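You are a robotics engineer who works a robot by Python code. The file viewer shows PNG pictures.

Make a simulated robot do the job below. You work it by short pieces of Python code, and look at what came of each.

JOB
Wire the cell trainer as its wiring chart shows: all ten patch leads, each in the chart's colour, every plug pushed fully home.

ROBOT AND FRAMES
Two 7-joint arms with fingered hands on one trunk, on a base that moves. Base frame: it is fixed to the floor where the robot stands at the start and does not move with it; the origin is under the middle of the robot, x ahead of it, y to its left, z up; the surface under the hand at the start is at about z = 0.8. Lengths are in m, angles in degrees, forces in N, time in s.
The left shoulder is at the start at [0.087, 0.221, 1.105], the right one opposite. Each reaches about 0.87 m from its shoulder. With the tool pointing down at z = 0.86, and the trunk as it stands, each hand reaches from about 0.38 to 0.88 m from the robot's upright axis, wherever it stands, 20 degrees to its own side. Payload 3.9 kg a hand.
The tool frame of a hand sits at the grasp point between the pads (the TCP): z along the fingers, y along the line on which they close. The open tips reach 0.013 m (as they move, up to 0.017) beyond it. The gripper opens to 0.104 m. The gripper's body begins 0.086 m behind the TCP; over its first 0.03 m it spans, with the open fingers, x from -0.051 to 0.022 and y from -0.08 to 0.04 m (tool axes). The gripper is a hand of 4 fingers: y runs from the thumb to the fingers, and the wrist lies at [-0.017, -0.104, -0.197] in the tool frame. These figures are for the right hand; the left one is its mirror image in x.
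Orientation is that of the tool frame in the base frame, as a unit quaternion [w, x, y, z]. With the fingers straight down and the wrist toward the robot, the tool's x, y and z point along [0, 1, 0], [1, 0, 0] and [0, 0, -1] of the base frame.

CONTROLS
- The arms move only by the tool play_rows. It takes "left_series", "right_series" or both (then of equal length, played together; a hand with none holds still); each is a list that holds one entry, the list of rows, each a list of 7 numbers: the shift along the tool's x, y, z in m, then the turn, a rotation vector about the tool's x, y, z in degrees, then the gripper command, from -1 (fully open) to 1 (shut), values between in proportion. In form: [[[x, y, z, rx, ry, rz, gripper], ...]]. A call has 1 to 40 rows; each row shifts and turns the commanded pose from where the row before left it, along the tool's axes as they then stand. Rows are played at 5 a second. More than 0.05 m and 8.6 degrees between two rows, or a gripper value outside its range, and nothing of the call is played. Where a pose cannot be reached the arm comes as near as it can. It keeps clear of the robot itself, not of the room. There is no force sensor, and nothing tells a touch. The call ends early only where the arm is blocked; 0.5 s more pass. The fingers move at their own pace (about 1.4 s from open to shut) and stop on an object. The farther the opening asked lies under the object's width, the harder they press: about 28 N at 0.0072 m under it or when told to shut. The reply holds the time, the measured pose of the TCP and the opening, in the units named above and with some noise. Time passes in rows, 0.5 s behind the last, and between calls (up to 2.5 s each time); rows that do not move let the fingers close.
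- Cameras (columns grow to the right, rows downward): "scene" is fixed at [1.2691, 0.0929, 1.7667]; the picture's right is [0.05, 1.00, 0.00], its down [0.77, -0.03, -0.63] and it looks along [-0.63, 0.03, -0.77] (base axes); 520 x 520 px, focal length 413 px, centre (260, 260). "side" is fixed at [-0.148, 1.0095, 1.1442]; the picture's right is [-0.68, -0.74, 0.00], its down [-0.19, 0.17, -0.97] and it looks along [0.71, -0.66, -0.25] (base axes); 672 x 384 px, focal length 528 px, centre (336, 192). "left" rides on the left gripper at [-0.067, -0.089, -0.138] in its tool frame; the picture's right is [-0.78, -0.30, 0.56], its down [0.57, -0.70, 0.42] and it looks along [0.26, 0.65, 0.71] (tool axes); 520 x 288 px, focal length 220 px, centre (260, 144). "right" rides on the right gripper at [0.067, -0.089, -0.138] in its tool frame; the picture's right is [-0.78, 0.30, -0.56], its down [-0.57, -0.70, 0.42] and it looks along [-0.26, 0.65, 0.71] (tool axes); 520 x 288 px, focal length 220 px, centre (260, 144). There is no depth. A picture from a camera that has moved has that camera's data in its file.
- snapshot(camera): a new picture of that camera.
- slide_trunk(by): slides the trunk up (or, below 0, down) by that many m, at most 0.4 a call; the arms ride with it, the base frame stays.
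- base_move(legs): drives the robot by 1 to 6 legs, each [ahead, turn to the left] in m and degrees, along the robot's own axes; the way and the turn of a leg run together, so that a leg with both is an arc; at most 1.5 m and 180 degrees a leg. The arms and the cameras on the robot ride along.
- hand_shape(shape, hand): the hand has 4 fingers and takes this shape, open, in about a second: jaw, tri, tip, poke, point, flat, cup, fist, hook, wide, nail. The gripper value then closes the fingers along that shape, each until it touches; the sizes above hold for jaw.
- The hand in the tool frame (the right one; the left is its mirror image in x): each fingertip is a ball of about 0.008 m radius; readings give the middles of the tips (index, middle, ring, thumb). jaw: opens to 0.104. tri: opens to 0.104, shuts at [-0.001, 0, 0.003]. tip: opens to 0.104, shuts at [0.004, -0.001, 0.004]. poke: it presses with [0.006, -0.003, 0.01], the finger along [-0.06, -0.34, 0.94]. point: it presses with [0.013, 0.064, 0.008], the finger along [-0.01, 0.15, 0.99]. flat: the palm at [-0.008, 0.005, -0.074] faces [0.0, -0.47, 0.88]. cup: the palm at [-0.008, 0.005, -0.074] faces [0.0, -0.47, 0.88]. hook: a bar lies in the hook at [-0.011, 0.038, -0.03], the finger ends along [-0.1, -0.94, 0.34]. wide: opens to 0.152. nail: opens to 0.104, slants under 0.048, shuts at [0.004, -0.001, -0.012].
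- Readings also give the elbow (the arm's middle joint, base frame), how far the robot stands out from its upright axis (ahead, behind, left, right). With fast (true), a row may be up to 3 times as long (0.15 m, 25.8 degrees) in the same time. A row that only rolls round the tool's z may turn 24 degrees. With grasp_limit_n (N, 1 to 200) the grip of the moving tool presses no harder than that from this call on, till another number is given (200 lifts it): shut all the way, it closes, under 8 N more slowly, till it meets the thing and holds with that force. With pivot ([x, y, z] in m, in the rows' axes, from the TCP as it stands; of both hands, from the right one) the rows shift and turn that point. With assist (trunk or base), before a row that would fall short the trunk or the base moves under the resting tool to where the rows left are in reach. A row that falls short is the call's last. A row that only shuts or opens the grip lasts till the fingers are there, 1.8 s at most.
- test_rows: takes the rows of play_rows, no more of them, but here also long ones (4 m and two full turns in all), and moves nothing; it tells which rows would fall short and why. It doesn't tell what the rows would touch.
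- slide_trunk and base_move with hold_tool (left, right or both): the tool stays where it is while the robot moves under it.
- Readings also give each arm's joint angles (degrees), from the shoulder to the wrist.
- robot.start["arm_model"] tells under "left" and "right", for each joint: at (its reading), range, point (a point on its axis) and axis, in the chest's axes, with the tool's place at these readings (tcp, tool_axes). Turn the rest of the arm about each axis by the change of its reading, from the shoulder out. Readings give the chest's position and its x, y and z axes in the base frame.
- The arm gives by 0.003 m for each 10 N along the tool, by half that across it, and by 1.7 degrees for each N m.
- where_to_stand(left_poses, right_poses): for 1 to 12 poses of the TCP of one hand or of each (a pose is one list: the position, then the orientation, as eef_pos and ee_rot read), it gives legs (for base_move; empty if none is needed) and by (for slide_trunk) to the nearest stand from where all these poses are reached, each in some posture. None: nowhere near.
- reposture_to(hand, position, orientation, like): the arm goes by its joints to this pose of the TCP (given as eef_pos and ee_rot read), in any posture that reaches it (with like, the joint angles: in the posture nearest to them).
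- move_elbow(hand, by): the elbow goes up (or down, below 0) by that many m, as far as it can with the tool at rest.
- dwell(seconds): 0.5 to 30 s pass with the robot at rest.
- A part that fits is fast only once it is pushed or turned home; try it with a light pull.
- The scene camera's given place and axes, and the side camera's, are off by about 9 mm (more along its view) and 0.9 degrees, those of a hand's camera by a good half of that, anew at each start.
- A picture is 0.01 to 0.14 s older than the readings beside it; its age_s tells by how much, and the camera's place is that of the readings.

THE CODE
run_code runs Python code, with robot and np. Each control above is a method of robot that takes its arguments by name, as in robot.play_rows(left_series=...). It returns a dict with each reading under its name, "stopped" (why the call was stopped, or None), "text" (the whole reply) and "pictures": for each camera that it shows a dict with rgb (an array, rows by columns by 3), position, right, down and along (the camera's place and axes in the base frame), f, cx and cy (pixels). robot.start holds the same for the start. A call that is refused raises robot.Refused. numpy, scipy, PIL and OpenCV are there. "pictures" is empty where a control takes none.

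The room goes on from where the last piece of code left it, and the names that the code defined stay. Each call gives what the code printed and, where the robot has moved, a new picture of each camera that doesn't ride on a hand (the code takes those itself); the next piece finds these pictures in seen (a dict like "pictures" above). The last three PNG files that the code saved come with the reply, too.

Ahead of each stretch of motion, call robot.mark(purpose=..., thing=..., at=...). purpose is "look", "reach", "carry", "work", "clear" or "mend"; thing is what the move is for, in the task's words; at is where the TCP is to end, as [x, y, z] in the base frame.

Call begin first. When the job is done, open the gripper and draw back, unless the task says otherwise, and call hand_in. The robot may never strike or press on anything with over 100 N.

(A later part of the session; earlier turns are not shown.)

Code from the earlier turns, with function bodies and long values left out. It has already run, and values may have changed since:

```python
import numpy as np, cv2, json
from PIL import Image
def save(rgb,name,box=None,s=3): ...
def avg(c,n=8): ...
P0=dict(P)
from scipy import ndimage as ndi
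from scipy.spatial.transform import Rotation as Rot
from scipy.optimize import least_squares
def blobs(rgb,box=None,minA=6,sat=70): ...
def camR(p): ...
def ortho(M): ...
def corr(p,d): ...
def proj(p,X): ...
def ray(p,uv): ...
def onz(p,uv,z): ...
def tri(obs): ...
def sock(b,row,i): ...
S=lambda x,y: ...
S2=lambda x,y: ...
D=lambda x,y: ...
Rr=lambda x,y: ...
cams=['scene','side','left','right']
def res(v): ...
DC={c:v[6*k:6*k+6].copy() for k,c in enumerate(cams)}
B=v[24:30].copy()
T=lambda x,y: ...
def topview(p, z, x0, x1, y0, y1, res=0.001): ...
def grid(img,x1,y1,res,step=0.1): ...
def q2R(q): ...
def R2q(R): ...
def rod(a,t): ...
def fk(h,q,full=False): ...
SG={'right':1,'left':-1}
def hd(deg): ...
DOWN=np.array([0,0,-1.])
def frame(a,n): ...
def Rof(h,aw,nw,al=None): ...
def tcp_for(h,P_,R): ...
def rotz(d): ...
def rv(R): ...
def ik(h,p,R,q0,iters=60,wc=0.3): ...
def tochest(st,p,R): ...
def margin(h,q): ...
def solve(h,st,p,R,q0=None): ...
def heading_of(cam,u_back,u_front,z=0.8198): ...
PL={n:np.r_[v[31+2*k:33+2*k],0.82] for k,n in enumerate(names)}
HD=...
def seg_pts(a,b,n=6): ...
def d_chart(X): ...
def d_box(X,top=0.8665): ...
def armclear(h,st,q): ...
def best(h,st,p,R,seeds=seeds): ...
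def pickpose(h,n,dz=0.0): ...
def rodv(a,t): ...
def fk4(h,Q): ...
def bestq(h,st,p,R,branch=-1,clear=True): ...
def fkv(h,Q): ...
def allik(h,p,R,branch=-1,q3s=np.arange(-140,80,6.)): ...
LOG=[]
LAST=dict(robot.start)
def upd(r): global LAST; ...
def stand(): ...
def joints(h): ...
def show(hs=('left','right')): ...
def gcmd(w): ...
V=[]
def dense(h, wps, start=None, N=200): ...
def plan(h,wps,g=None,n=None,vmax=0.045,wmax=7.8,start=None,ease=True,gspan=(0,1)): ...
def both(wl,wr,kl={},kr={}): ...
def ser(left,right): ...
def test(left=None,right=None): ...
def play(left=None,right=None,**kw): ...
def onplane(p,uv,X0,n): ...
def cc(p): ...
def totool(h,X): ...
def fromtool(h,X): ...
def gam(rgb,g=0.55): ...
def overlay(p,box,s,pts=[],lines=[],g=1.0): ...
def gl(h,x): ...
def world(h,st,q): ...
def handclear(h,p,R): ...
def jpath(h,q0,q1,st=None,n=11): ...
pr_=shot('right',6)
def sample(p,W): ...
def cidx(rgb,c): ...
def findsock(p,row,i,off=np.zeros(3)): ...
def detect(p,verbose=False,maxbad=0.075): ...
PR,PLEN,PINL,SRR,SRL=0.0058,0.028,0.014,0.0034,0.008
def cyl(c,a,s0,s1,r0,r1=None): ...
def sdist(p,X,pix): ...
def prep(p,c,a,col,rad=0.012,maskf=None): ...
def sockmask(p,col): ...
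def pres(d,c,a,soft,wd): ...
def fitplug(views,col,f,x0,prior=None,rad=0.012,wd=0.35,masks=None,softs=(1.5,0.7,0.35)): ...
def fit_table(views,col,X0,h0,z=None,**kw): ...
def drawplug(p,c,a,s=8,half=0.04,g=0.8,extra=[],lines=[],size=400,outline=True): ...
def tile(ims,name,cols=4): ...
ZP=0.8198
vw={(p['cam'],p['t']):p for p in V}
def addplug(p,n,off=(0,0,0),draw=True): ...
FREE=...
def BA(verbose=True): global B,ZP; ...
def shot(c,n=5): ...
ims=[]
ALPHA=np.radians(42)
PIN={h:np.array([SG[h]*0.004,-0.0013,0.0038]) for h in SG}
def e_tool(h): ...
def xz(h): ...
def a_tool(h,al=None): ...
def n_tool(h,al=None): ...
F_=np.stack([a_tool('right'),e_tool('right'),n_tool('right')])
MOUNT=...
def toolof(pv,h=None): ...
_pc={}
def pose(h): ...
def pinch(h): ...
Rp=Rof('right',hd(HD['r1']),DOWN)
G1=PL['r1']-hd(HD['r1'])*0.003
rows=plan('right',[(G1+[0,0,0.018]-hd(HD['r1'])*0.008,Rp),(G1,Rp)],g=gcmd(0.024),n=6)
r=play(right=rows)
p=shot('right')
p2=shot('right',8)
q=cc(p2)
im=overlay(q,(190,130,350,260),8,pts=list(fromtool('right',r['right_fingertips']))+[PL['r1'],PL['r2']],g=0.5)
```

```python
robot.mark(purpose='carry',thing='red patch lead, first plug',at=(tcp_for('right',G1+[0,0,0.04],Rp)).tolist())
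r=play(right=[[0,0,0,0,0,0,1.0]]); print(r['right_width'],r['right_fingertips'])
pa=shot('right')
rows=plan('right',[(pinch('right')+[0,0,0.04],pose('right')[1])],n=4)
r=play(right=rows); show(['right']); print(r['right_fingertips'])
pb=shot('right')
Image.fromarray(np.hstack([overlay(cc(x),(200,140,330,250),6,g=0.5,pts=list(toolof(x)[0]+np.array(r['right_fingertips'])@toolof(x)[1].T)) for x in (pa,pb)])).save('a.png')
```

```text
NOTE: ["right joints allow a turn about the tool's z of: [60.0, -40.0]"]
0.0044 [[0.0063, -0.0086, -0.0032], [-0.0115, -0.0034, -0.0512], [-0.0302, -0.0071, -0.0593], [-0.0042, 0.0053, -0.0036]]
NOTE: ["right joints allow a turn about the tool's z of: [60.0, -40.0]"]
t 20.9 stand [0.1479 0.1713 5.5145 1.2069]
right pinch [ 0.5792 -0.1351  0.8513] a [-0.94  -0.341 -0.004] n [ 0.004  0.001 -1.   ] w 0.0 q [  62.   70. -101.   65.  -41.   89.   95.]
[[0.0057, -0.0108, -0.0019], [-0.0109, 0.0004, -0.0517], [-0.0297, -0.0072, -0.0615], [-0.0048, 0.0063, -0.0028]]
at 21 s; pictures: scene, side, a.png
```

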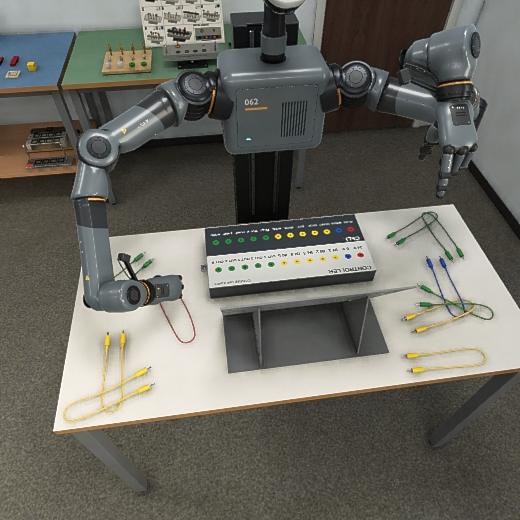

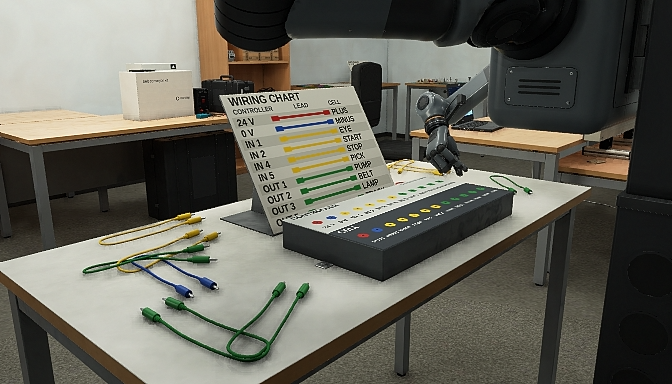

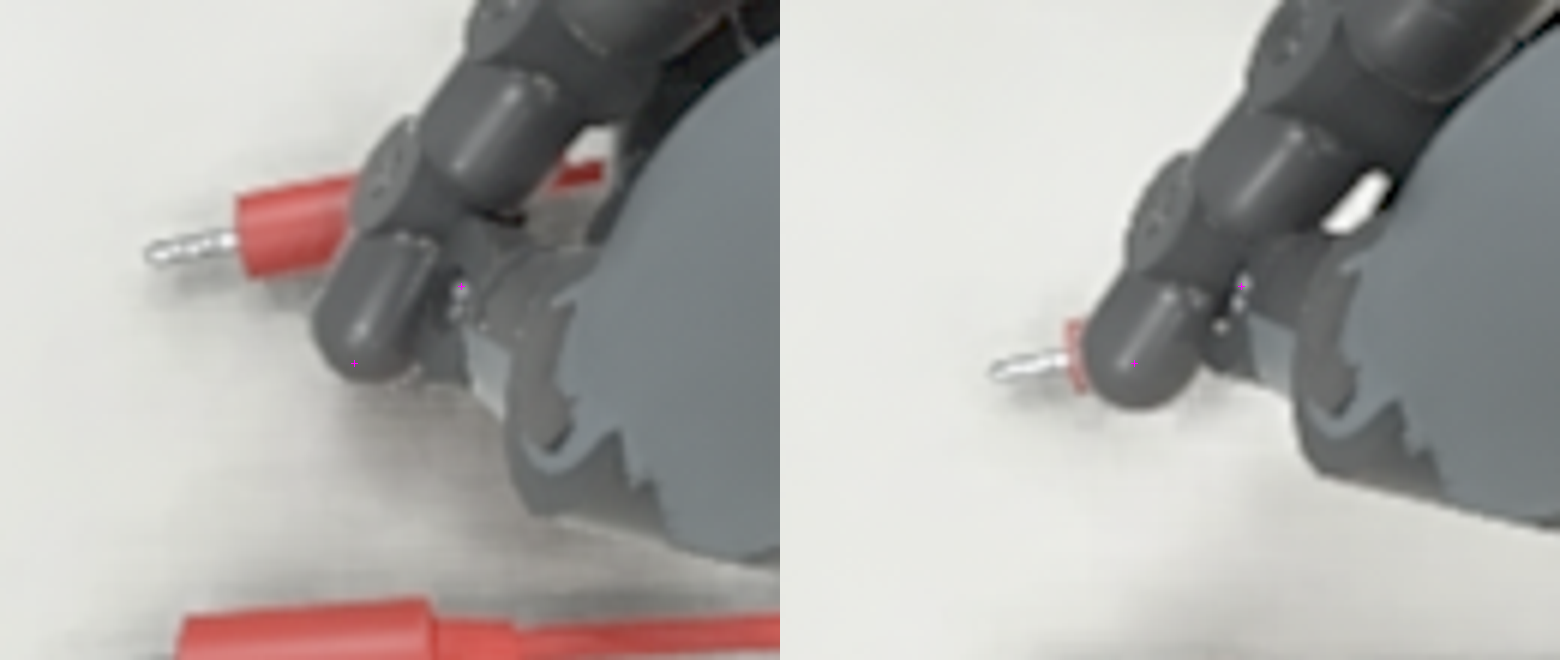

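```python
robot.mark(purpose='mend',thing='red patch lead, first plug',at=(tcp_for('right',G1+[0.025,0.015,0.035],Rp)).tolist())
rows=plan('right',[(G1+[0.028,0.018,0.035],Rp)],g=gcmd(0.028),n=4,gspan=(0,0.3))
r=play(right=rows,grasp_limit_n=6); show(['right']); print(r['right_fingertips'])
p=shot('right'); q=cc(p)
Image.fromarray(overlay(q,(120,90,380,288),5,g=0.6,pts=list(fromtool('right',r['right_fingertips']))+[PL['r1'],PL['r2']])).save('a.png')
```

```text
NOTE: ["right joints allow a turn about the tool's z of: [60.0, -30.0]"]
t 22.2 stand [0.1478 0.1712 5.5202 1.207 ]
right pinch [ 0.6067 -0.1197  0.8468] a [-0.939 -0.343 -0.002] n [ 0.002  0.002 -1.   ] w 0.0273 q [  63.   63. -100.   56.  -40.   92.   95.]
[[0.0082, 0.0206, 0.0045], [-0.0111, -0.0028, -0.0461], [-0.0303, -0.0066, -0.0538], [-0.0004, -0.0229, 0.0024]]
at 22 s; pictures: scene, side, a.png
```

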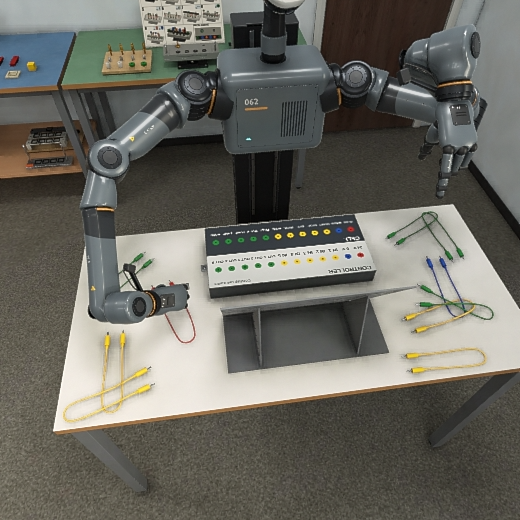

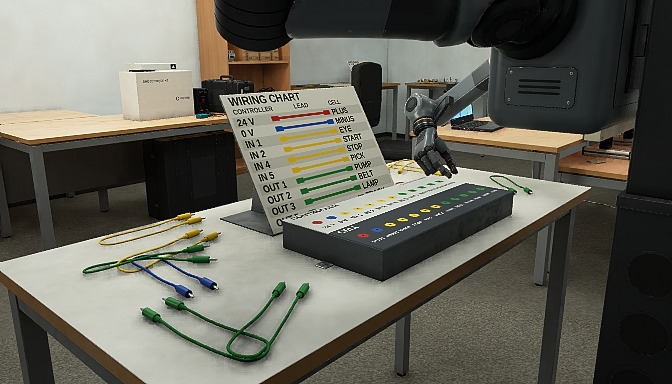

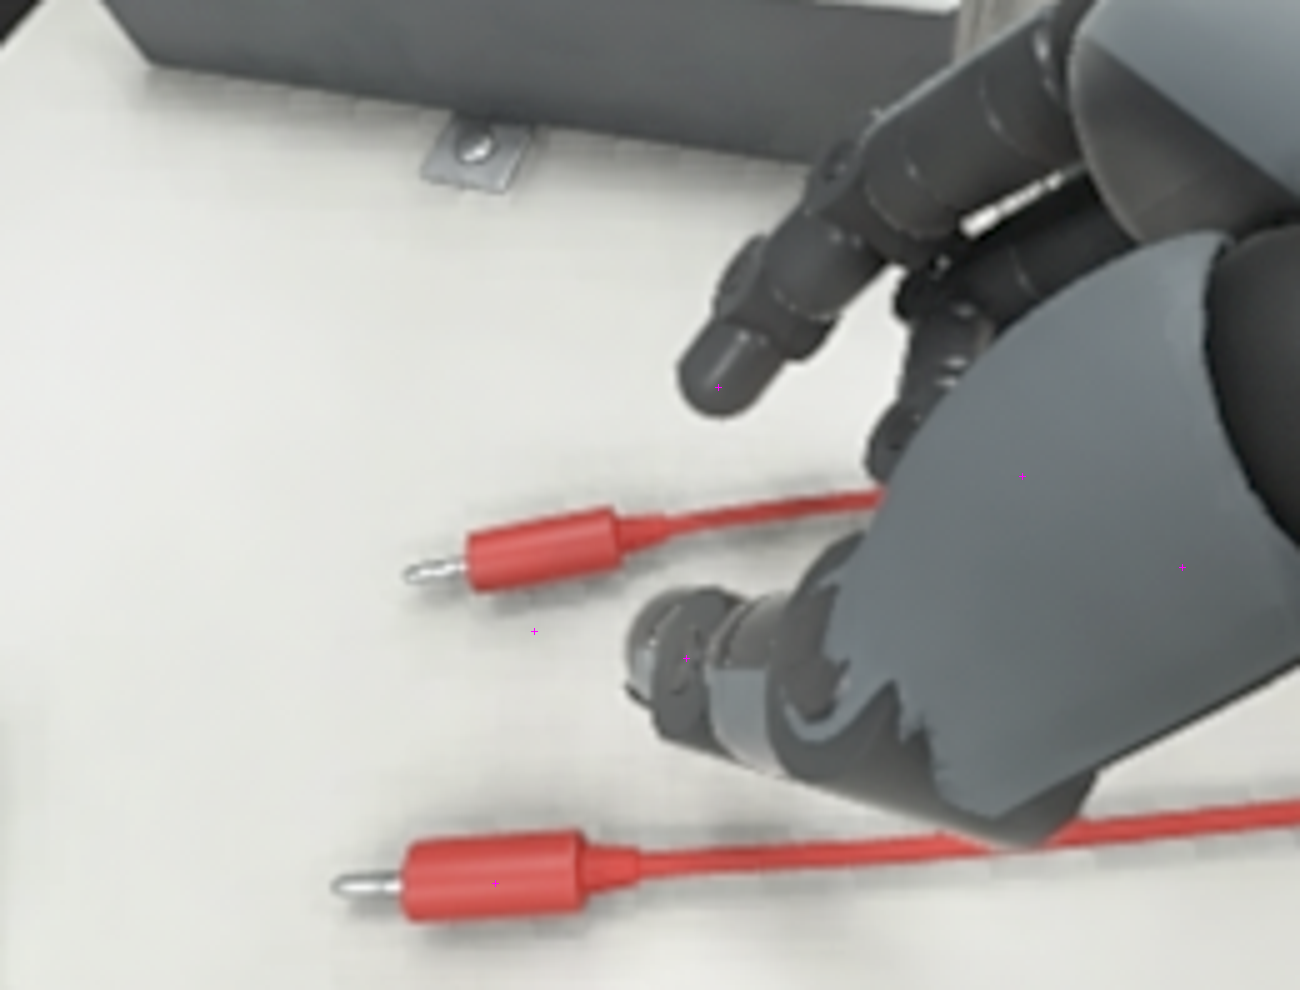

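```python
def logat(t): 
    L=[l for l in LOG if l['clock']==t] or [robot.start]; return L[-1]
def ballview(pv,k,size=350,rr=0.008):
    q=cc(pv); tp,R=toolof(pv); X=tp+R@np.array(logat(pv['t'])[pv['cam']+'_fingertips'][k])
    uv=proj(q,X); d=(X-q['position'])@q['along']; rpx=24; box=(int(uv[0])-rpx,int(uv[1])-rpx,int(uv[0])+rpx,int(uv[1])+rpx); s=size/(2*rpx)
    im=np.array(Image.fromarray(gam(pv['rgb'],0.5)).crop(box).resize((size,size),Image.BICUBIC)); c=((uv-box[:2])*s-.5)
    cv2.circle(im,tuple((c*8).astype(int).tolist()),int(rr*q['f']/d*s*8),(0,255,255),1,cv2.LINE_AA,3); cv2.drawMarker(im,tuple(c.round().astype(int).tolist()),(255,0,255),cv2.MARKER_CROSS,7); return im
tile([ballview(P0['right'],0),ballview(P0['right'],1),ballview(P0['right'],2),ballview(P0['right'],3),ballview(vw[('left',8.2)],0),ballview(vw[('left',8.2)],1),ballview(p2,0),ballview(p,0)],'a.png')
for n in ['r2','gD1','gD2']:
    for pv in (p,p2):
        if n=='r2' and pv is p2: continue
        addplug(pv,n,draw=False)
p['pts']['bolt']=np.array((120+477/5,90+147/5)); detect(p,maxbad=0.145)
BA()
```

```text
scene [ -7.5   4.8 -25.9] [ 0.4   0.53 -0.03] sd [2.8 3.  1.8]
side [  4.8   0.4 -24.9] [0.02 0.41 0.14] sd [2.6 1.3 1.8]
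left [-0.6  2.2  1.5] [-0.31  0.29 -0.01] sd [1.2 1.3 1.1]
right [-3.2 -1.2  9.3] [-0.25 -0.25  0.53] sd [0.3 0.6 0.5]
B [0.4808 0.2145 0.8554 0.0897 0.0382 0.1057] sd [0.0007 0.0005 0.0006 0.0018] ZP 0.8069 0.0006
[('left', 8.2, 0, None, 0.18), ('right', 8.2, 0, None, 0.17), ('right', 14.5, 13, 0.07, 0.24), ('scene', 0, 24, 0.07, 0.28), ('side', 0, 23, 0.17, 0.26), ('left', 0, 13, 0.07, 0.09), ('right', 0, 3, 0.23, 0.15), ('right', 16.2, 19, 0.1, 0.35), ('right', 17.9, 4, 0.3, 0.11), ('right', 22.2, 8, 0.15, 0.36)]
at 22 s; pictures: a.png
```

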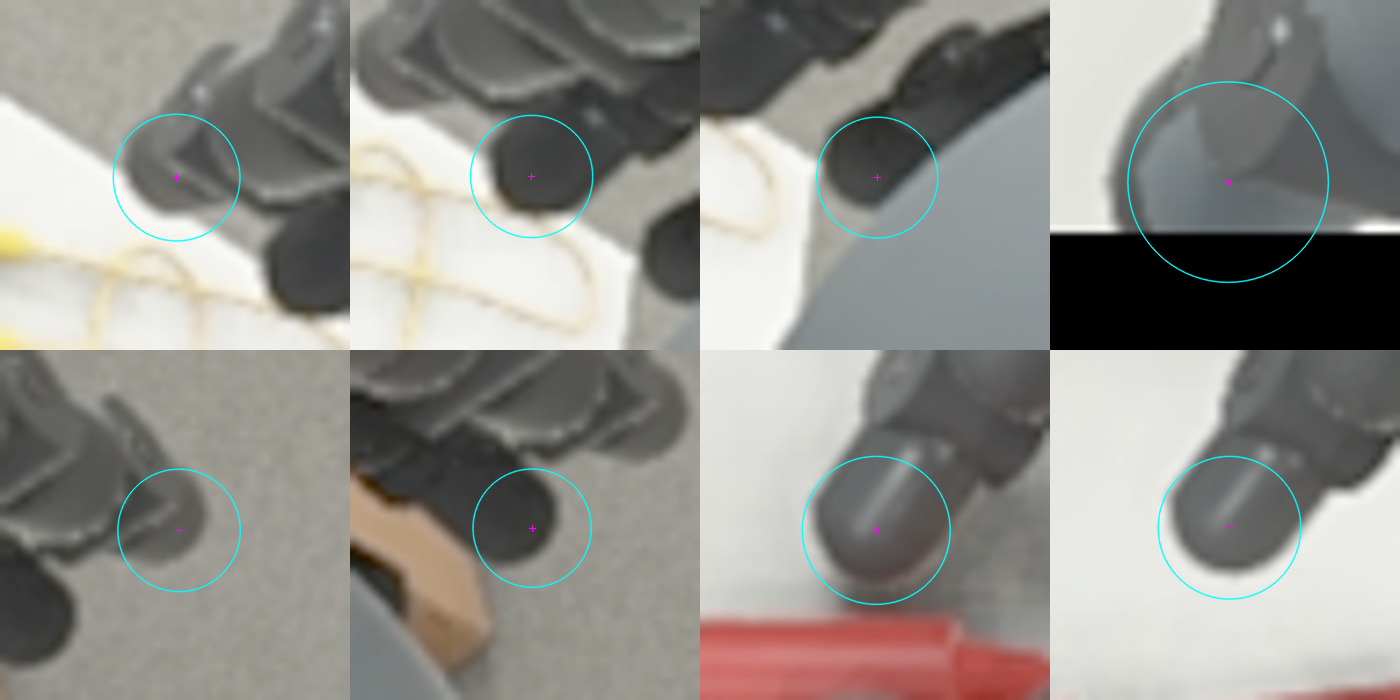

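```python
q=cc(p)
X0=onz(q,(120+543/5,90+550/5),ZP); c,h_=fit_table([q],'r',X0,-152); print(c,h_)
R1c,R1h=c,h_
Rp=Rof('right',hd(h_),DOWN)
G1=c-hd(h_)*0.002; G1[2]=ZP+0.0025
rows=plan('right',[(G1+[0,0,0.014]-hd(h_)*0.006,Rp),(G1,Rp)],n=5); test(right=rows)
robot.mark(purpose='reach',thing='red patch lead, first plug',at=tcp_for('right',G1,Rp).tolist())
r=play(right=rows); show(['right']); print(G1,r['right_fingertips'],fromtool('right',r['right_fingertips']))
p=shot('right'); q=cc(p)
tile([drawplug(q,c,hd(h_),half=0.05,size=700,g=0.6,extra=list(fromtool('right',r['right_fingertips'])))],'a.png')
```

```text
[ 0.5699 -0.1245  0.8069] -148.56240910907886
TEST: every row is in reach
right fingertips at the last pose, as now bent (base frame): [[0.56, -0.103, 0.81], [0.612, -0.106, 0.837], [0.632, -0.105, 0.832], [0.581, -0.142, 0.812]]
NOTE: ["right joints allow a turn about the tool's z of: [70.0, -60.0]"]
t 23.5 stand [0.1476 0.1712 5.5202 1.207 ]
right pinch [ 0.5711 -0.1248  0.8099] a [-0.856 -0.516  0.008] n [-0.006 -0.004 -1.   ] w 0.0275 q [  61.   62. -102.   60.  -46.   90.   89.]
[ 0.5717 -0.1235  0.8094] [[0.0082, 0.0206, 0.0045], [-0.0111, -0.0028, -0.0461], [-0.0303, -0.0066, -0.0538], [-0.0004, -0.0229, 0.0024]] [[ 0.5607 -0.1051  0.8087]
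 [ 0.6124 -0.108   0.837 ]
 [ 0.6324 -0.1064  0.8307]
 [ 0.582  -0.144   0.8115]]
at 24 s; pictures: scene, side, a.png
```

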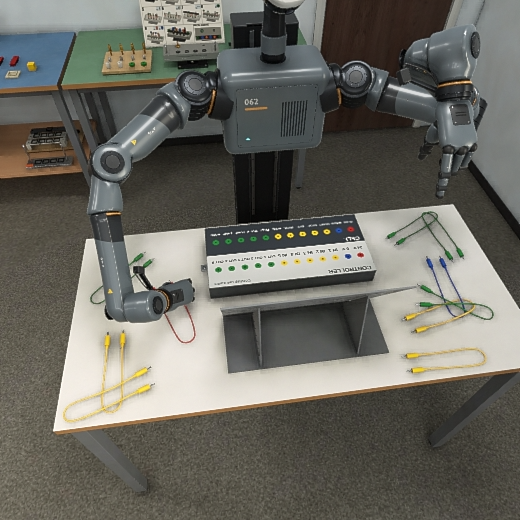

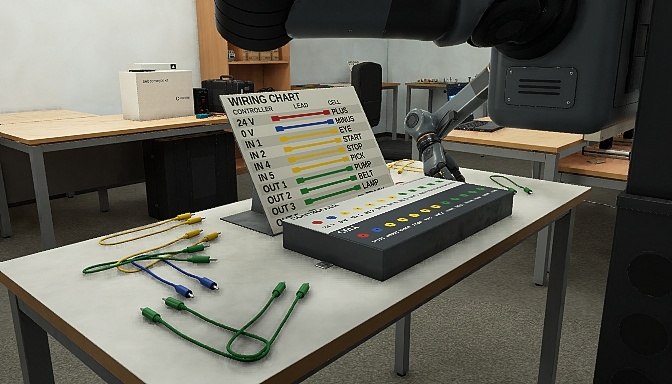

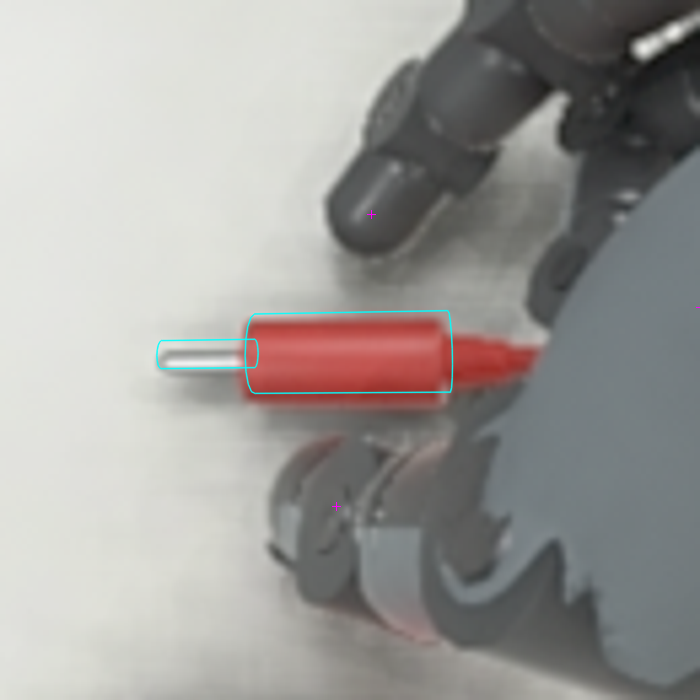

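```python
PL['r1b']=R1c.copy(); HD['r1b']=R1h
pv=[x for x in V if x['cam']=='right' and x['t']==22.2][0]
ims=[]
print(addplug(pv,'r1b')); print(addplug(p,'r1b'))
for n in ['gD1','gD2']: print(n,addplug(p,n),PL[n])
print(len(detect(p,maxbad=0.145,verbose=True)))
BA(); print(PL['r1b'])
Image.fromarray(overlay(cc(p),(0,0,520,288),2.5,g=0.7,pts=[PL[n] for n in ['r1b','r2','gD1','gD2']]+[FREE['bolt']])).save('a.png')
```

```text
(array([ 0.5699, -0.1245,  0.8069]), np.float64(-148.56240915633782))
(array([ 0.5703, -0.126 ,  0.8069]), np.float64(-148.96243815590438))
gD1 (array([ 0.4811, -0.2107,  0.8069]), np.float64(138.99945143191857)) [ 0.4804 -0.2099  0.8069]
gD2 (array([ 0.4552, -0.241 ,  0.8069]), np.float64(138.75090521358092)) [ 0.4541 -0.2403  0.8069]
0 10 [335.8  14. ] 9.0 0.019 [ 0.6 -2.   0. ] True
0 11 [321.3  35.5] 9.1 0.014 [ 0.6 -1.7  0. ] True
1 11 [224.6  23. ] 9.8 0.036 [ 1.2 -1.9  0. ] True
3
scene [ -6.8   3.6 -26.7] [ 0.38  0.51 -0.07] sd [2.7 3.  1.8]
side [  5.5  -0.3 -25.6] [0.03 0.37 0.14] sd [2.6 1.3 1.8]
left [-1.2  1.9  0.7] [-0.35  0.26 -0.03] sd [1.2 1.3 1. ]
right [-2.9 -2.5  8.5] [-0.33 -0.26  0.44] sd [0.3 0.6 0.5]
B [0.4806 0.2148 0.8563 0.0906 0.0382 0.1057] sd [0.0007 0.0005 0.0006 0.0018] ZP 0.8079 0.0006
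[('left', 8.2, 0, None, 0.17), ('right', 8.2, 0, None, 0.19), ('right', 14.5, 13, 0.07, 0.23), ('scene', 0, 24, 0.07, 0.28), ('side', 0, 23, 0.16, 0.26), ('left', 0, 13, 0.06, 0.07), ('right', 0, 3, 0.26, 0.13), ('right', 16.2, 19, 0.1, 0.34), ('right', 17.9, 4, 0.31, 0.18), ('right', 22.2, 8, 0.25, 0.49), ('right', 23.5, 3, 0.57, 0.61)]
[ 0.5703 -0.1249  0.8079]
at 24 s; pictures: a.png
```

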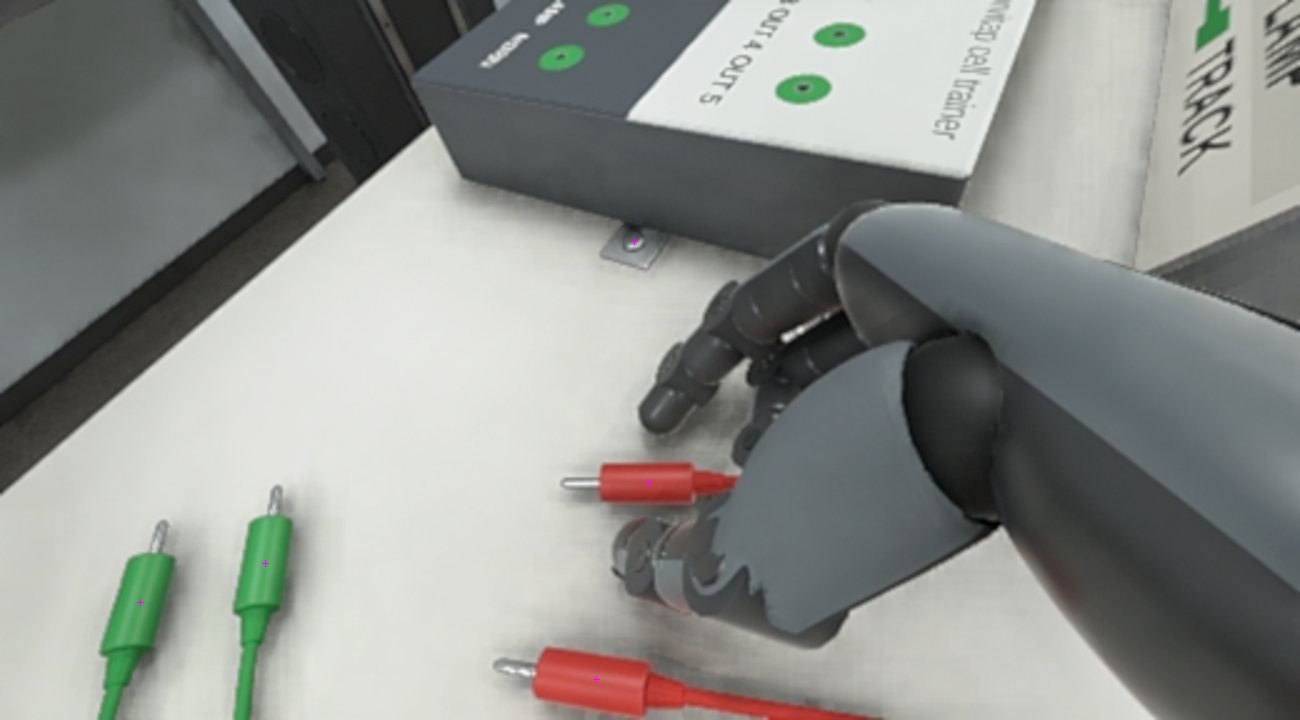

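```python
def ballfit(pv,Xt,arc=(60,230)):
    q=cc(pv); tp,R=toolof(pv); X=tp+R@np.array(Xt); uv=proj(q,X); r0=0.0067*q['f']/((X-q['position'])@q['along'])
    g=pv['rgb'].astype(np.float32).mean(2); pts=[]
    for a in np.radians(np.linspace(*arc,14)):
        d=np.array([np.cos(a),np.sin(a)]); s=np.linspace(r0-4,r0+4,65); P_=uv+s[:,None]*d-0.5
        f=ndi.map_coordinates(g,[P_[:,1],P_[:,0]],order=3); k=np.argmax(np.gradient(ndi.gaussian_filter1d(f,3))); pts.append(uv+s[k]*d)
    pts=np.array(pts); so=least_squares(lambda x:np.r_[np.linalg.norm(pts-x[:2],axis=1)-x[2],0.5*(x[2]-r0)],np.r_[uv,r0],loss='soft_l1',f_scale=0.3)
    return so.x[:2],so.x[:2]-uv,so.x[2]/r0*6.7,np.abs(so.fun).mean()
TIPS=[]
for pv in V:
    if pv['cam'] in SG and pv['t'] in (0,8.2,17.9,22.2,23.5):
        ft=logat(pv['t'])[pv['cam']+'_fingertips']
        for k in ((0,1) if pv['t']<9 else (0,)):
            o=ballfit(pv,ft[k],(70,210) if pv['cam']=='right' else (-30,100)); print(pv['cam'],pv['t'],k,o[1].round(2),round(o[2],2),round(o[3],2))
            if o[3]<0.2: TIPS.append((pv['cam'],np.array(ft[k]),o[0]))
def mountcam(h):
    q=dict(P0[h]); q['position']=MOUNT[h][0]; q['right'],q['down'],q['along']=MOUNT[h][1].T; return q
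def pert(p,d):
    q=dict(p); q['position']=p['position']+d[:3]; Rm=Rot.from_rotvec(d[3:]).as_matrix()@camR(p); q['right'],q['down'],q['along']=Rm.T; return q
from scipy.sparse import lil_matrix
def BA(verbose=True,sp=0.0006,sr=0.08,maxviews=40):
    global B,ZP
    use=[p for p in V if p.get('socks') or p.get('pts')]
    pn=sorted({n for p in use for n in p.get('pts',{}) if n in PL}); fn=sorted(FREE); hv=[k for k,p in enumerate(use) if p['cam'] in SG]
    x0=np.r_[np.concatenate([DC[c] for c in cams]),B,ZP,np.concatenate([PL[n][:2] for n in pn]),np.concatenate([FREE[n] for n in fn]),np.zeros(6*len(hv))]; o2=len(x0)-6*len(hv)
    def parts(x):
        b=x[24:30]; W={n:np.r_[x[31+2*k:33+2*k],x[30]] for k,n in enumerate(pn)}; o=31+2*len(pn); W.update({n:x[o+3*k:o+3*k+3] for k,n in enumerate(fn)})
        u=np.array([np.cos(b[3]),np.sin(b[3]),0]); w=np.array([-u[1],u[0],0]); G=b[:3]+u*b[5]*np.array([.5,-.5])[:,None,None]+w*b[4]*(5.5-np.arange(12))[None,:,None]; out=[]
        for j,p in enumerate(use):
            k=cams.index(p['cam']); q=corr(p,x[6*k:6*k+6]); rs=np.zeros(0); rp=np.zeros(0)
            if j in hv: q=pert(q,x[o2+6*hv.index(j):o2+6*hv.index(j)+6])
            if p.get('socks'): rs=(proj(q,np.array([G[s[0],s[1]] for s in p['socks']]))-np.array([s[2] for s in p['socks']])).ravel()
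            ns=[n for n in p.get('pts',{}) if n in W]
            if ns: rp=((proj(q,np.array([W[n] for n in ns]))-np.array([p['pts'][n] for n in ns]))*np.array([[1 if n in PL else .5] for n in ns])).ravel()
            out.append((rs,rp))
        return out,W
    def rr(x):
        out,W=parts(x); r=[np.r_[a/0.15,b/0.3] for a,b in out]
        for k in range(4):
            s=1 if k<2 else .55; r.append(np.r_[x[6*k:6*k+3]/(np.array([0.007,0.007,0.018])*s),x[6*k+3:6*k+6]/np.radians(0.6*s)])
        r.append((x[o2:].reshape(-1,6)/np.r_[[sp]*3,[np.radians(sr)]*3]).ravel())
        mc={h:corr(mountcam(h),x[6*cams.index(h):6*cams.index(h)+6]) for h in SG}
        for h,Xt,uv in TIPS: r.append((proj(mc[h],Xt)-uv)/0.7)
        return np.concatenate(r)
    so=least_squares(rr,x0,loss='soft_l1',f_scale=2,x_scale='jac',max_nfev=12); x=so.x; sd=np.sqrt(np.diag(np.linalg.inv(so.jac.T@so.jac)))
    for k,c in enumerate(cams): DC[c]=x[6*k:6*k+6].copy()
    B=x[24:30].copy(); ZP=x[30]; out,W=parts(x)
    for n in pn: PL[n]=W[n]
    for n in fn: FREE[n]=W[n]
    for k,c in enumerate(cams): print(c,(DC[c][:3]*1000).round(1),np.degrees(DC[c][3:]).round(2),'sd',(sd[6*k:6*k+3]*1000).round(1))
    print('B',B,'sd',sd[24:28],'ZP',round(ZP,4),round(sd[30],4))
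    for j,k in enumerate(hv):
        d=x[o2+6*j:o2+6*j+6]; use[k]['d']=d; a,b=out[k]
        if verbose: print(use[k]['cam'],use[k]['t'],len(a)//2,np.sqrt(np.mean(np.r_[a,b]**2)).round(2),(d[:3]*1000).round(1),np.degrees(d[3:]).round(2))
BA(); print(PL['r1b'])
```

```text
left 8.2 0 [-2.76 -1.94] 6.56 0.09
left 8.2 1 [-2.96 -1.43] 6.67 0.03
right 8.2 0 [ 0.17 -1.66] 6.89 0.07
right 8.2 1 [ 1.14 -1.28] 7.13 0.06
left 0 0 [-2.98 -1.88] 6.81 0.07
left 0 1 [-3.04 -1.36] 6.7 0.04
right 0 0 [ 0.24 -1.71] 6.92 0.08
right 0 1 [ 0.95 -0.98] 6.84 0.13
right 17.9 0 [ 2.25 -1.62] 8.59 0.95
right 17.9 0 [ 2.22 -1.66] 8.56 0.96
right 22.2 0 [ 0.55 -1.9 ] 7.2 0.09
right 23.5 0 [ 0.3  -1.78] 7.04 0.09
scene [ -6.4   2.9 -23.6] [ 0.32  0.44 -0.19] sd [2.3 2.5 1.8]
side [  8.9   1.5 -23.4] [0.04 0.27 0.12] sd [2.8 1.1 2.1]
left [2.3 3.5 0.5] [-0.32  0.07 -0.15] sd [0.8 0.8 1.3]
right [-3.1 -0.7 10.1] [-0.24 -0.33  0.41] sd [0.4 0.3 0.6]
B [0.48   0.2136 0.8547 0.093  0.0381 0.1055] sd [0.0007 0.0006 0.0006 0.002 ] ZP 0.8065 0.0007
left 8.2 0 0.16 [-0.3  0.   0.1] [-0.01  0.05  0.03]
right 8.2 0 0.16 [-0.2 -0.1 -0.1] [-0.01  0.03 -0.02]
right 14.5 13 0.06 [ 0.5 -0.1 -0.1] [ 0.01 -0.04  0.08]
left 0 13 0.04 [0.3 0.  0. ] [ 0.01 -0.05 -0.01]
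right 0 3 0.12 [0.2 0.1 0.3] [ 0.04  0.01 -0.05]
right 16.2 19 0.08 [-0.5  0.1 -0.3] [ 0.02 -0.01  0.  ]
right 17.9 4 0.03 [ 0.3 -0.1 -0.1] [-0.03  0.02 -0.06]
right 22.2 8 0.07 [-0.1 -0.5 -0.1] [ 0.01 -0.    0.  ]
right 23.5 3 0.05 [-0.1  0.6  0.4] [ 0.03  0.02 -0.01]
[ 0.57   -0.1253  0.8065]
at 24 s; pictures: none, as the robot has not moved
```

```python
pc=pinch('right'); Rc=pose('right')[1]; aw=Rc@a_tool('right'); ew=Rc@e_tool('right')
sgn=np.sign(np.cross(aw,ew)@DOWN); Rn=Rot.from_rotvec(aw*np.radians(3)*sgn).as_matrix()@Rc; print(Rn@e_tool('right'))
rows=plan('right',[(pc+[0,0,-0.0008],Rn)],n=1); rows[0][6]=1.0; rows.append([0,0,0,0,0,0,1.0])
robot.mark(purpose='carry',thing='red patch lead, first plug',at=(tcp_for('right',G1+[0,0,0.04],Rp)).tolist())
r=play(right=rows,grasp_limit_n=6); show(['right']); print(r['right_fingertips'],fromtool('right',r['right_fingertips']))
p=shot('right'); q=cc(p)
tile([drawplug(q,PL['r1b'],hd(R1h),half=0.05,size=700,g=0.6,extra=list(fromtool('right',r['right_fingertips'])))],'a.png')
```

```text
[-0.5158  0.8551 -0.0525]
NOTE: ["right joints allow a turn about the tool's z of: [60.0, -60.0]"]
t 24.4 stand [0.1475 0.1716 5.5259 1.2069]
right pinch [ 0.5709 -0.122   0.8102] a [-0.856 -0.517  0.006] n [ 0.021 -0.046 -0.999] w 0.0102 q [  62.   63. -103.   63.  -48.   87.   92.]
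[[0.0084, 0.0119, 0.004], [-0.0111, -0.0028, -0.0461], [-0.0303, -0.0066, -0.0538], [-0.0001, -0.0146, 0.002]] [[ 0.5634 -0.1104  0.8102]
 [ 0.6114 -0.104   0.8377]
 [ 0.6315 -0.1026  0.8319]
 [ 0.5792 -0.1333  0.8117]]
at 24 s; pictures: scene, side, a.png
```

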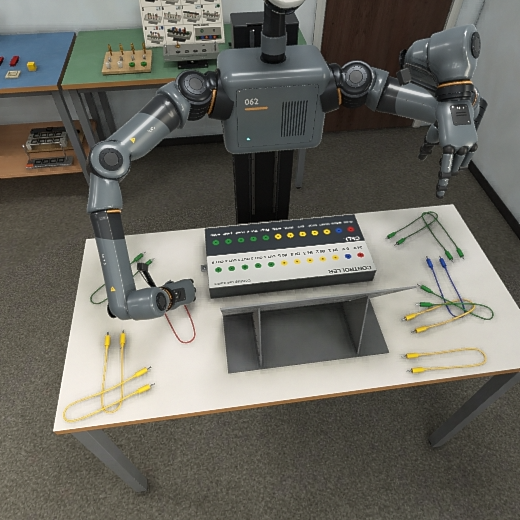

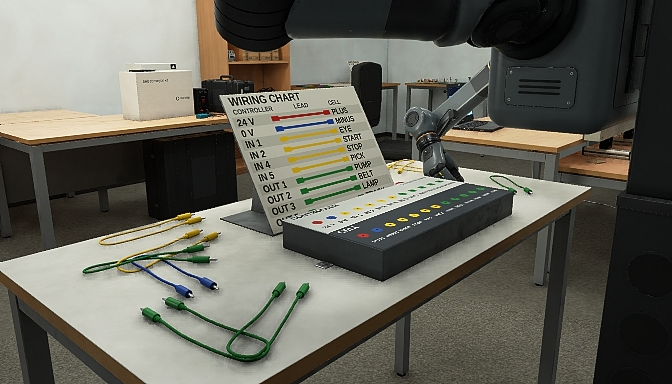

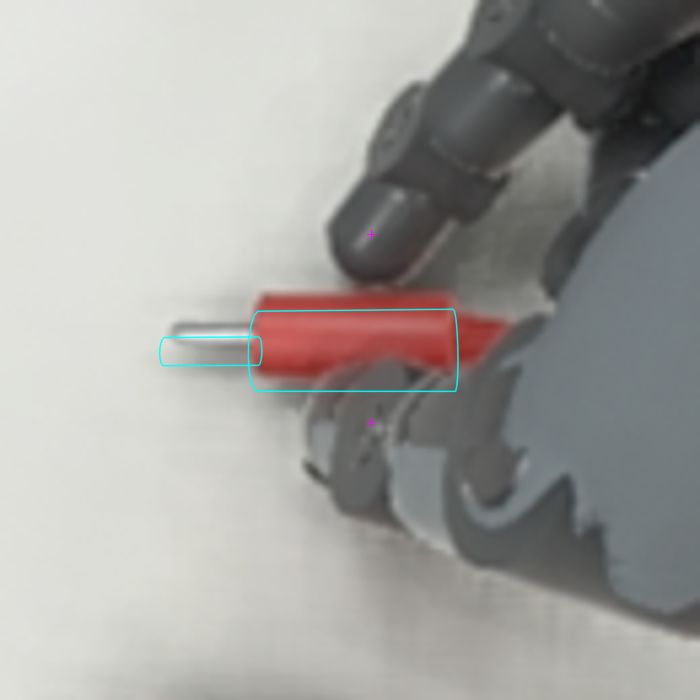

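```python
p=shot('right'); q=cc(p); print(toolof(p)[0]+toolof(p)[1]@PIN['right'])
tile([drawplug(q,PL['r1b'],hd(R1h),half=0.05,size=700,g=0.6,extra=list(fromtool('right',r['right_fingertips'])),outline=False)],'a.png')
```

```text
[ 0.5709 -0.122   0.8102]
at 24 s; pictures: a.png
```

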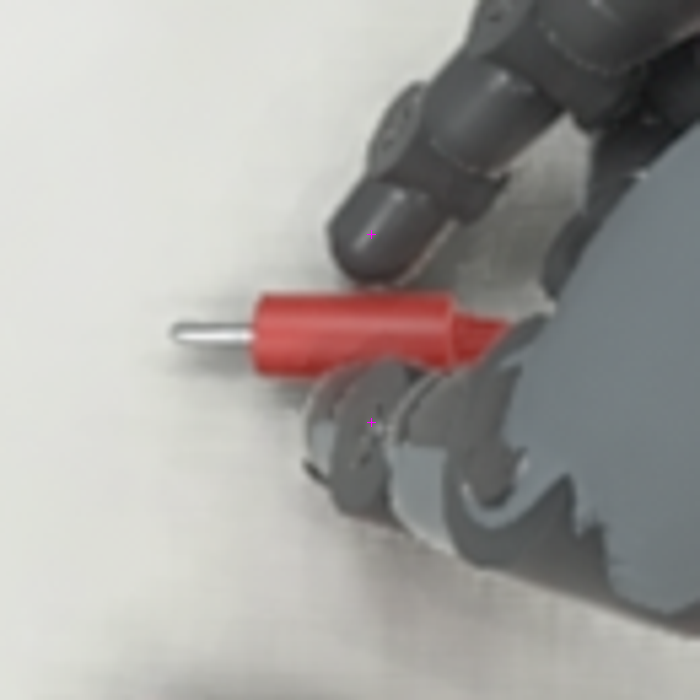

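```python
rows=plan('right',[(pinch('right')+[0,0,0.035],pose('right')[1])],n=5)
r=play(right=rows); show(['right']); print(r['right_fingertips'])
p=shot('right'); q=cc(p)
tile([drawplug(q,pinch('right'),hd(R1h),half=0.05,size=700,g=0.6,extra=list(fromtool('right',r['right_fingertips'])),outline=False),drawplug(cc(shot('side')),pinch('right'),hd(R1h),half=0.09,size=700,g=0.7,outline=False)],'a.png')
```

```text
NOTE: ["right joints allow a turn about the tool's z of: [60.0, -70.0]"]
t 25.9 stand [0.1478 0.1712 5.5202 1.2069]
right pinch [ 0.5713 -0.1224  0.8443] a [-0.855 -0.519  0.004] n [ 0.025 -0.048 -0.999] w 0.0002 q [  65.   67. -102.   68.  -49.   89.   94.]
[[0.0072, 0.0011, 0.0036], [-0.0107, -0.0033, -0.0464], [-0.0303, -0.0067, -0.0551], [-0.0008, -0.0079, 0.0033]]
at 26 s; pictures: scene, side, a.png
```

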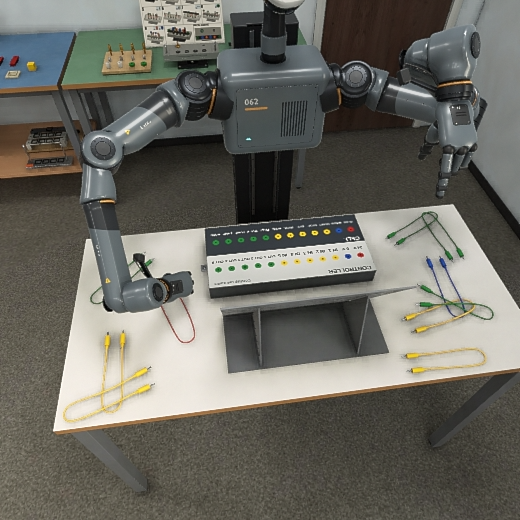

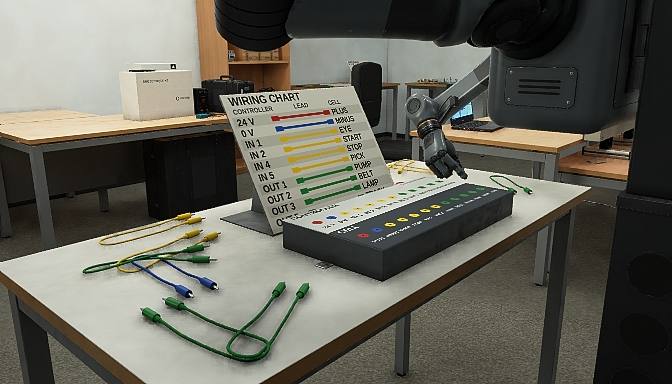

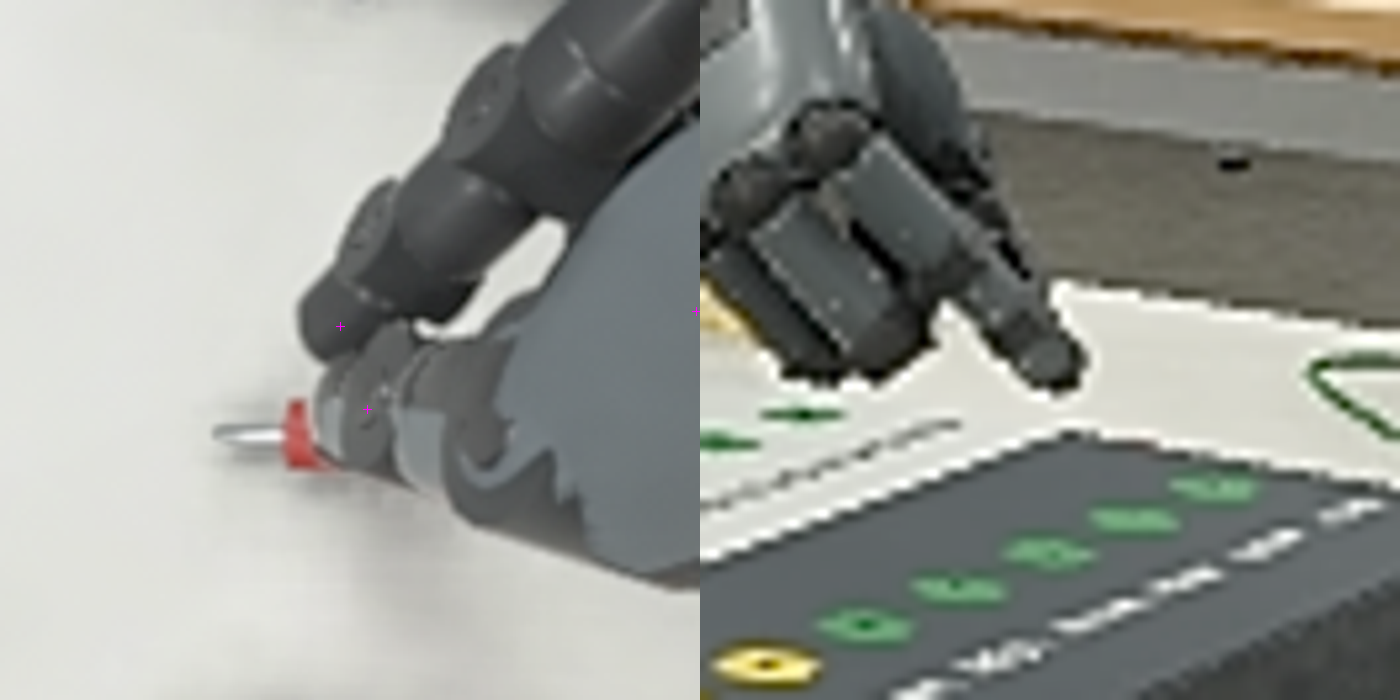

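```python
pv=[x for x in V if x['cam']=='right' and x['t']==24.4][-1]
c,h_=fit_table([cc(pv)],'r',PL['r1b']+[0,0.002,0],R1h); print(c,h_)
print(proj(q,c+hd(h_)*(PLEN/2+PINL)),np.array(drawplug(q,pinch('right'),hd(R1h),half=0.05,size=700).shape),np.array([212,433])/drawplug.s+drawplug.box[:2])
G1=c-hd(h_)*0.002; G1[2]=ZP+0.0015
Rc=pose('right')[1]
rows=plan('right',[(G1,Rc)],n=5)
for x in rows: x[6]=gcmd(0.024)
robot.mark(purpose='mend',thing='red patch lead, first plug',at=tcp_for('right',G1,Rc).tolist())
r=play(right=rows); show(['right']); print(G1,r['right_fingertips'],fromtool('right',r['right_fingertips']))
p=shot('right'); q=cc(p)
tile([drawplug(q,c,hd(h_),half=0.05,size=600,g=0.6,extra=list(fromtool('right',r['right_fingertips'])))],'a.png')
```

```text
[ 0.5688 -0.1232  0.8065] -149.0634918514836
[233.9339 204.3226] [700 700   3] [233.9771 205.6514]
NOTE: ["right joints allow a turn about the tool's z of: [60.0, -70.0]"]
t 27.9 stand [0.1462 0.1712 5.5145 1.2071]
right pinch [ 0.5684 -0.1217  0.8097] a [-0.855 -0.518  0.005] n [ 0.022 -0.046 -0.999] w 0.0245 q [  62.   63. -102.   63.  -49.   87.   92.]
[ 0.5705 -0.1222  0.808 ] [[0.0083, 0.0172, 0.0036], [-0.0105, -0.0041, -0.0465], [-0.0305, -0.0068, -0.0548], [-0.0001, -0.0219, 0.0021]] [[ 0.5594 -0.1049  0.8088]
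 [ 0.609  -0.1047  0.8382]
 [ 0.6297 -0.102   0.8321]
 [ 0.5789 -0.1397  0.8126]]
at 28 s; pictures: scene, side, a.png
```

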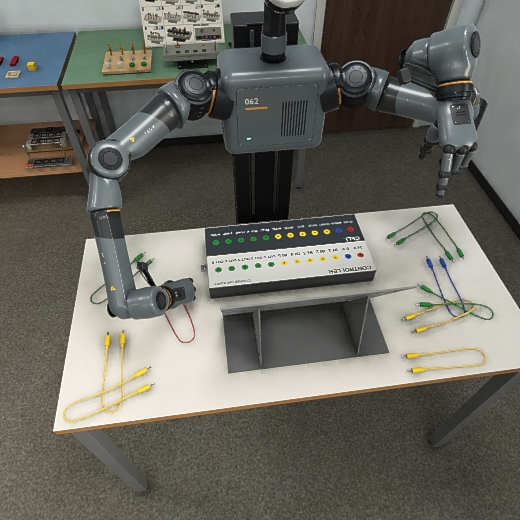

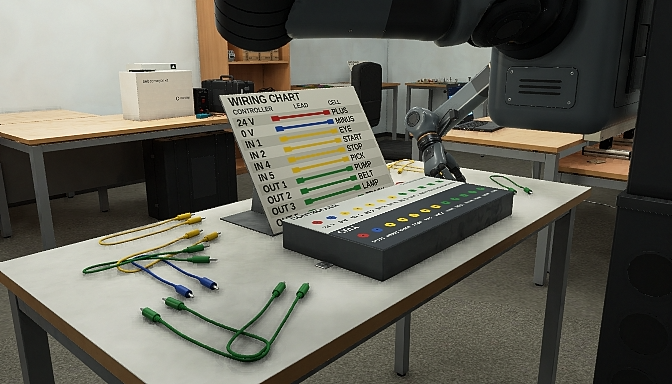

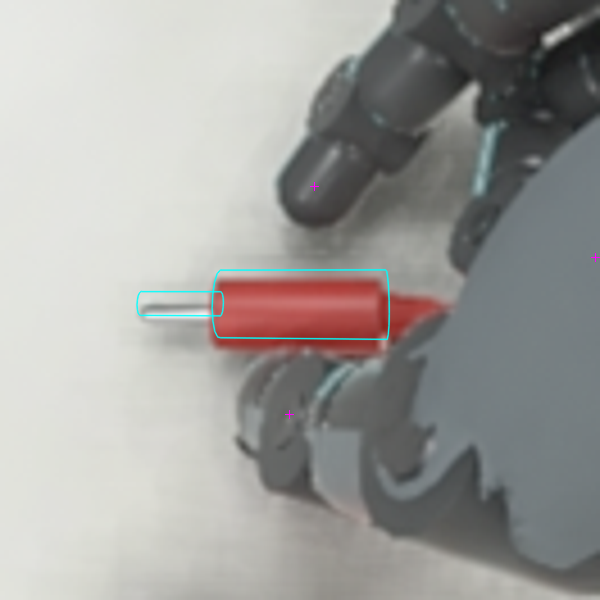

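```python
robot.mark(purpose='carry',thing='red patch lead, first plug',at=(tcp_for('right',G1+[0,0,0.04],Rp)).tolist())
r=play(right=[[0,0,0,0,0,0,1.0]]*3,grasp_limit_n=6); show(['right']); print(r['right_fingertips'],fromtool('right',r['right_fingertips']))
p=shot('right'); q=cc(p)
tile([drawplug(q,c,hd(h_),half=0.05,size=600,g=0.6,extra=list(fromtool('right',r['right_fingertips'])),outline=False)],'a.png')
```

```text
NOTE: ["right joints allow a turn about the tool's z of: [60.0, -70.0]"]
t 29.6 stand [0.1466 0.1712 5.5145 1.207 ]
right pinch [ 0.5689 -0.121   0.8099] a [-0.857 -0.516  0.005] n [ 0.025 -0.05  -0.998] w 0.0068 q [  62.   63. -102.   63.  -49.   87.   92.]
[[0.0063, 0.0089, 0.0037], [-0.0113, -0.0025, -0.0516], [-0.0292, -0.0061, -0.0591], [0.0001, -0.0138, 0.0034]] [[ 0.5641 -0.1118  0.8093]
 [ 0.6125 -0.1007  0.8413]
 [ 0.6315 -0.0994  0.8362]
 [ 0.576  -0.1321  0.8103]]
at 30 s; pictures: scene, side, a.png
```

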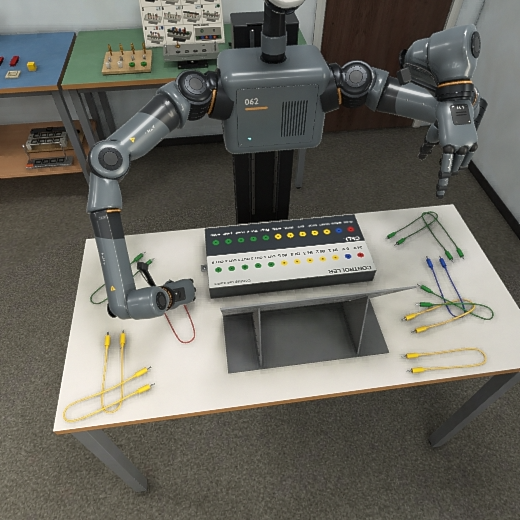

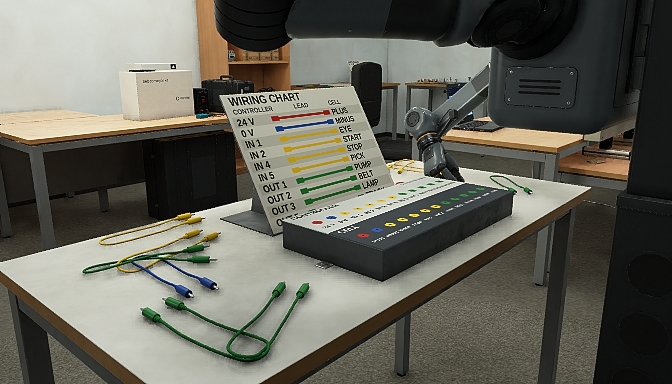

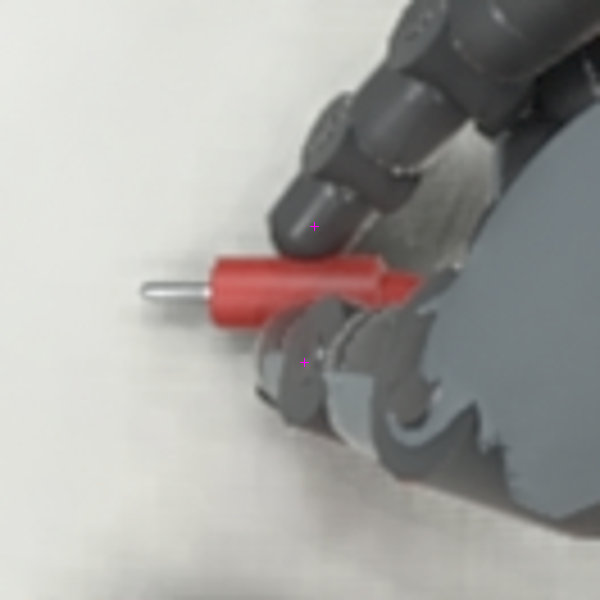

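```python
rows=plan('right',[(pinch('right')+[0,0,0.04],pose('right')[1])],n=5)
r=play(right=rows); show(['right']); print(r['right_fingertips'])
p=shot('right'); q=cc(p)
tile([drawplug(q,pinch('right'),hd(R1h),half=0.05,size=600,g=0.6,extra=list(fromtool('right',r['right_fingertips'])),outline=False),drawplug(cc(shot('side')),pinch('right'),hd(R1h),half=0.07,size=600,g=0.7,outline=False)],'a.png')
```

```text
NOTE: ["right joints allow a turn about the tool's z of: [60.0, -70.0]"]
t 31.1 stand [0.1472 0.1726 5.5202 1.2077]
right pinch [ 0.571  -0.123   0.8488] a [-0.856 -0.517  0.004] n [ 0.027 -0.051 -0.998] w 0.0018 q [  65.   68. -101.   69.  -49.   89.   95.]
[[0.0068, 0.007, 0.0045], [-0.0109, -0.0039, -0.0465], [-0.0301, -0.0063, -0.055], [-0.0002, -0.0107, 0.0035]]
at 31 s; pictures: scene, side, a.png
```

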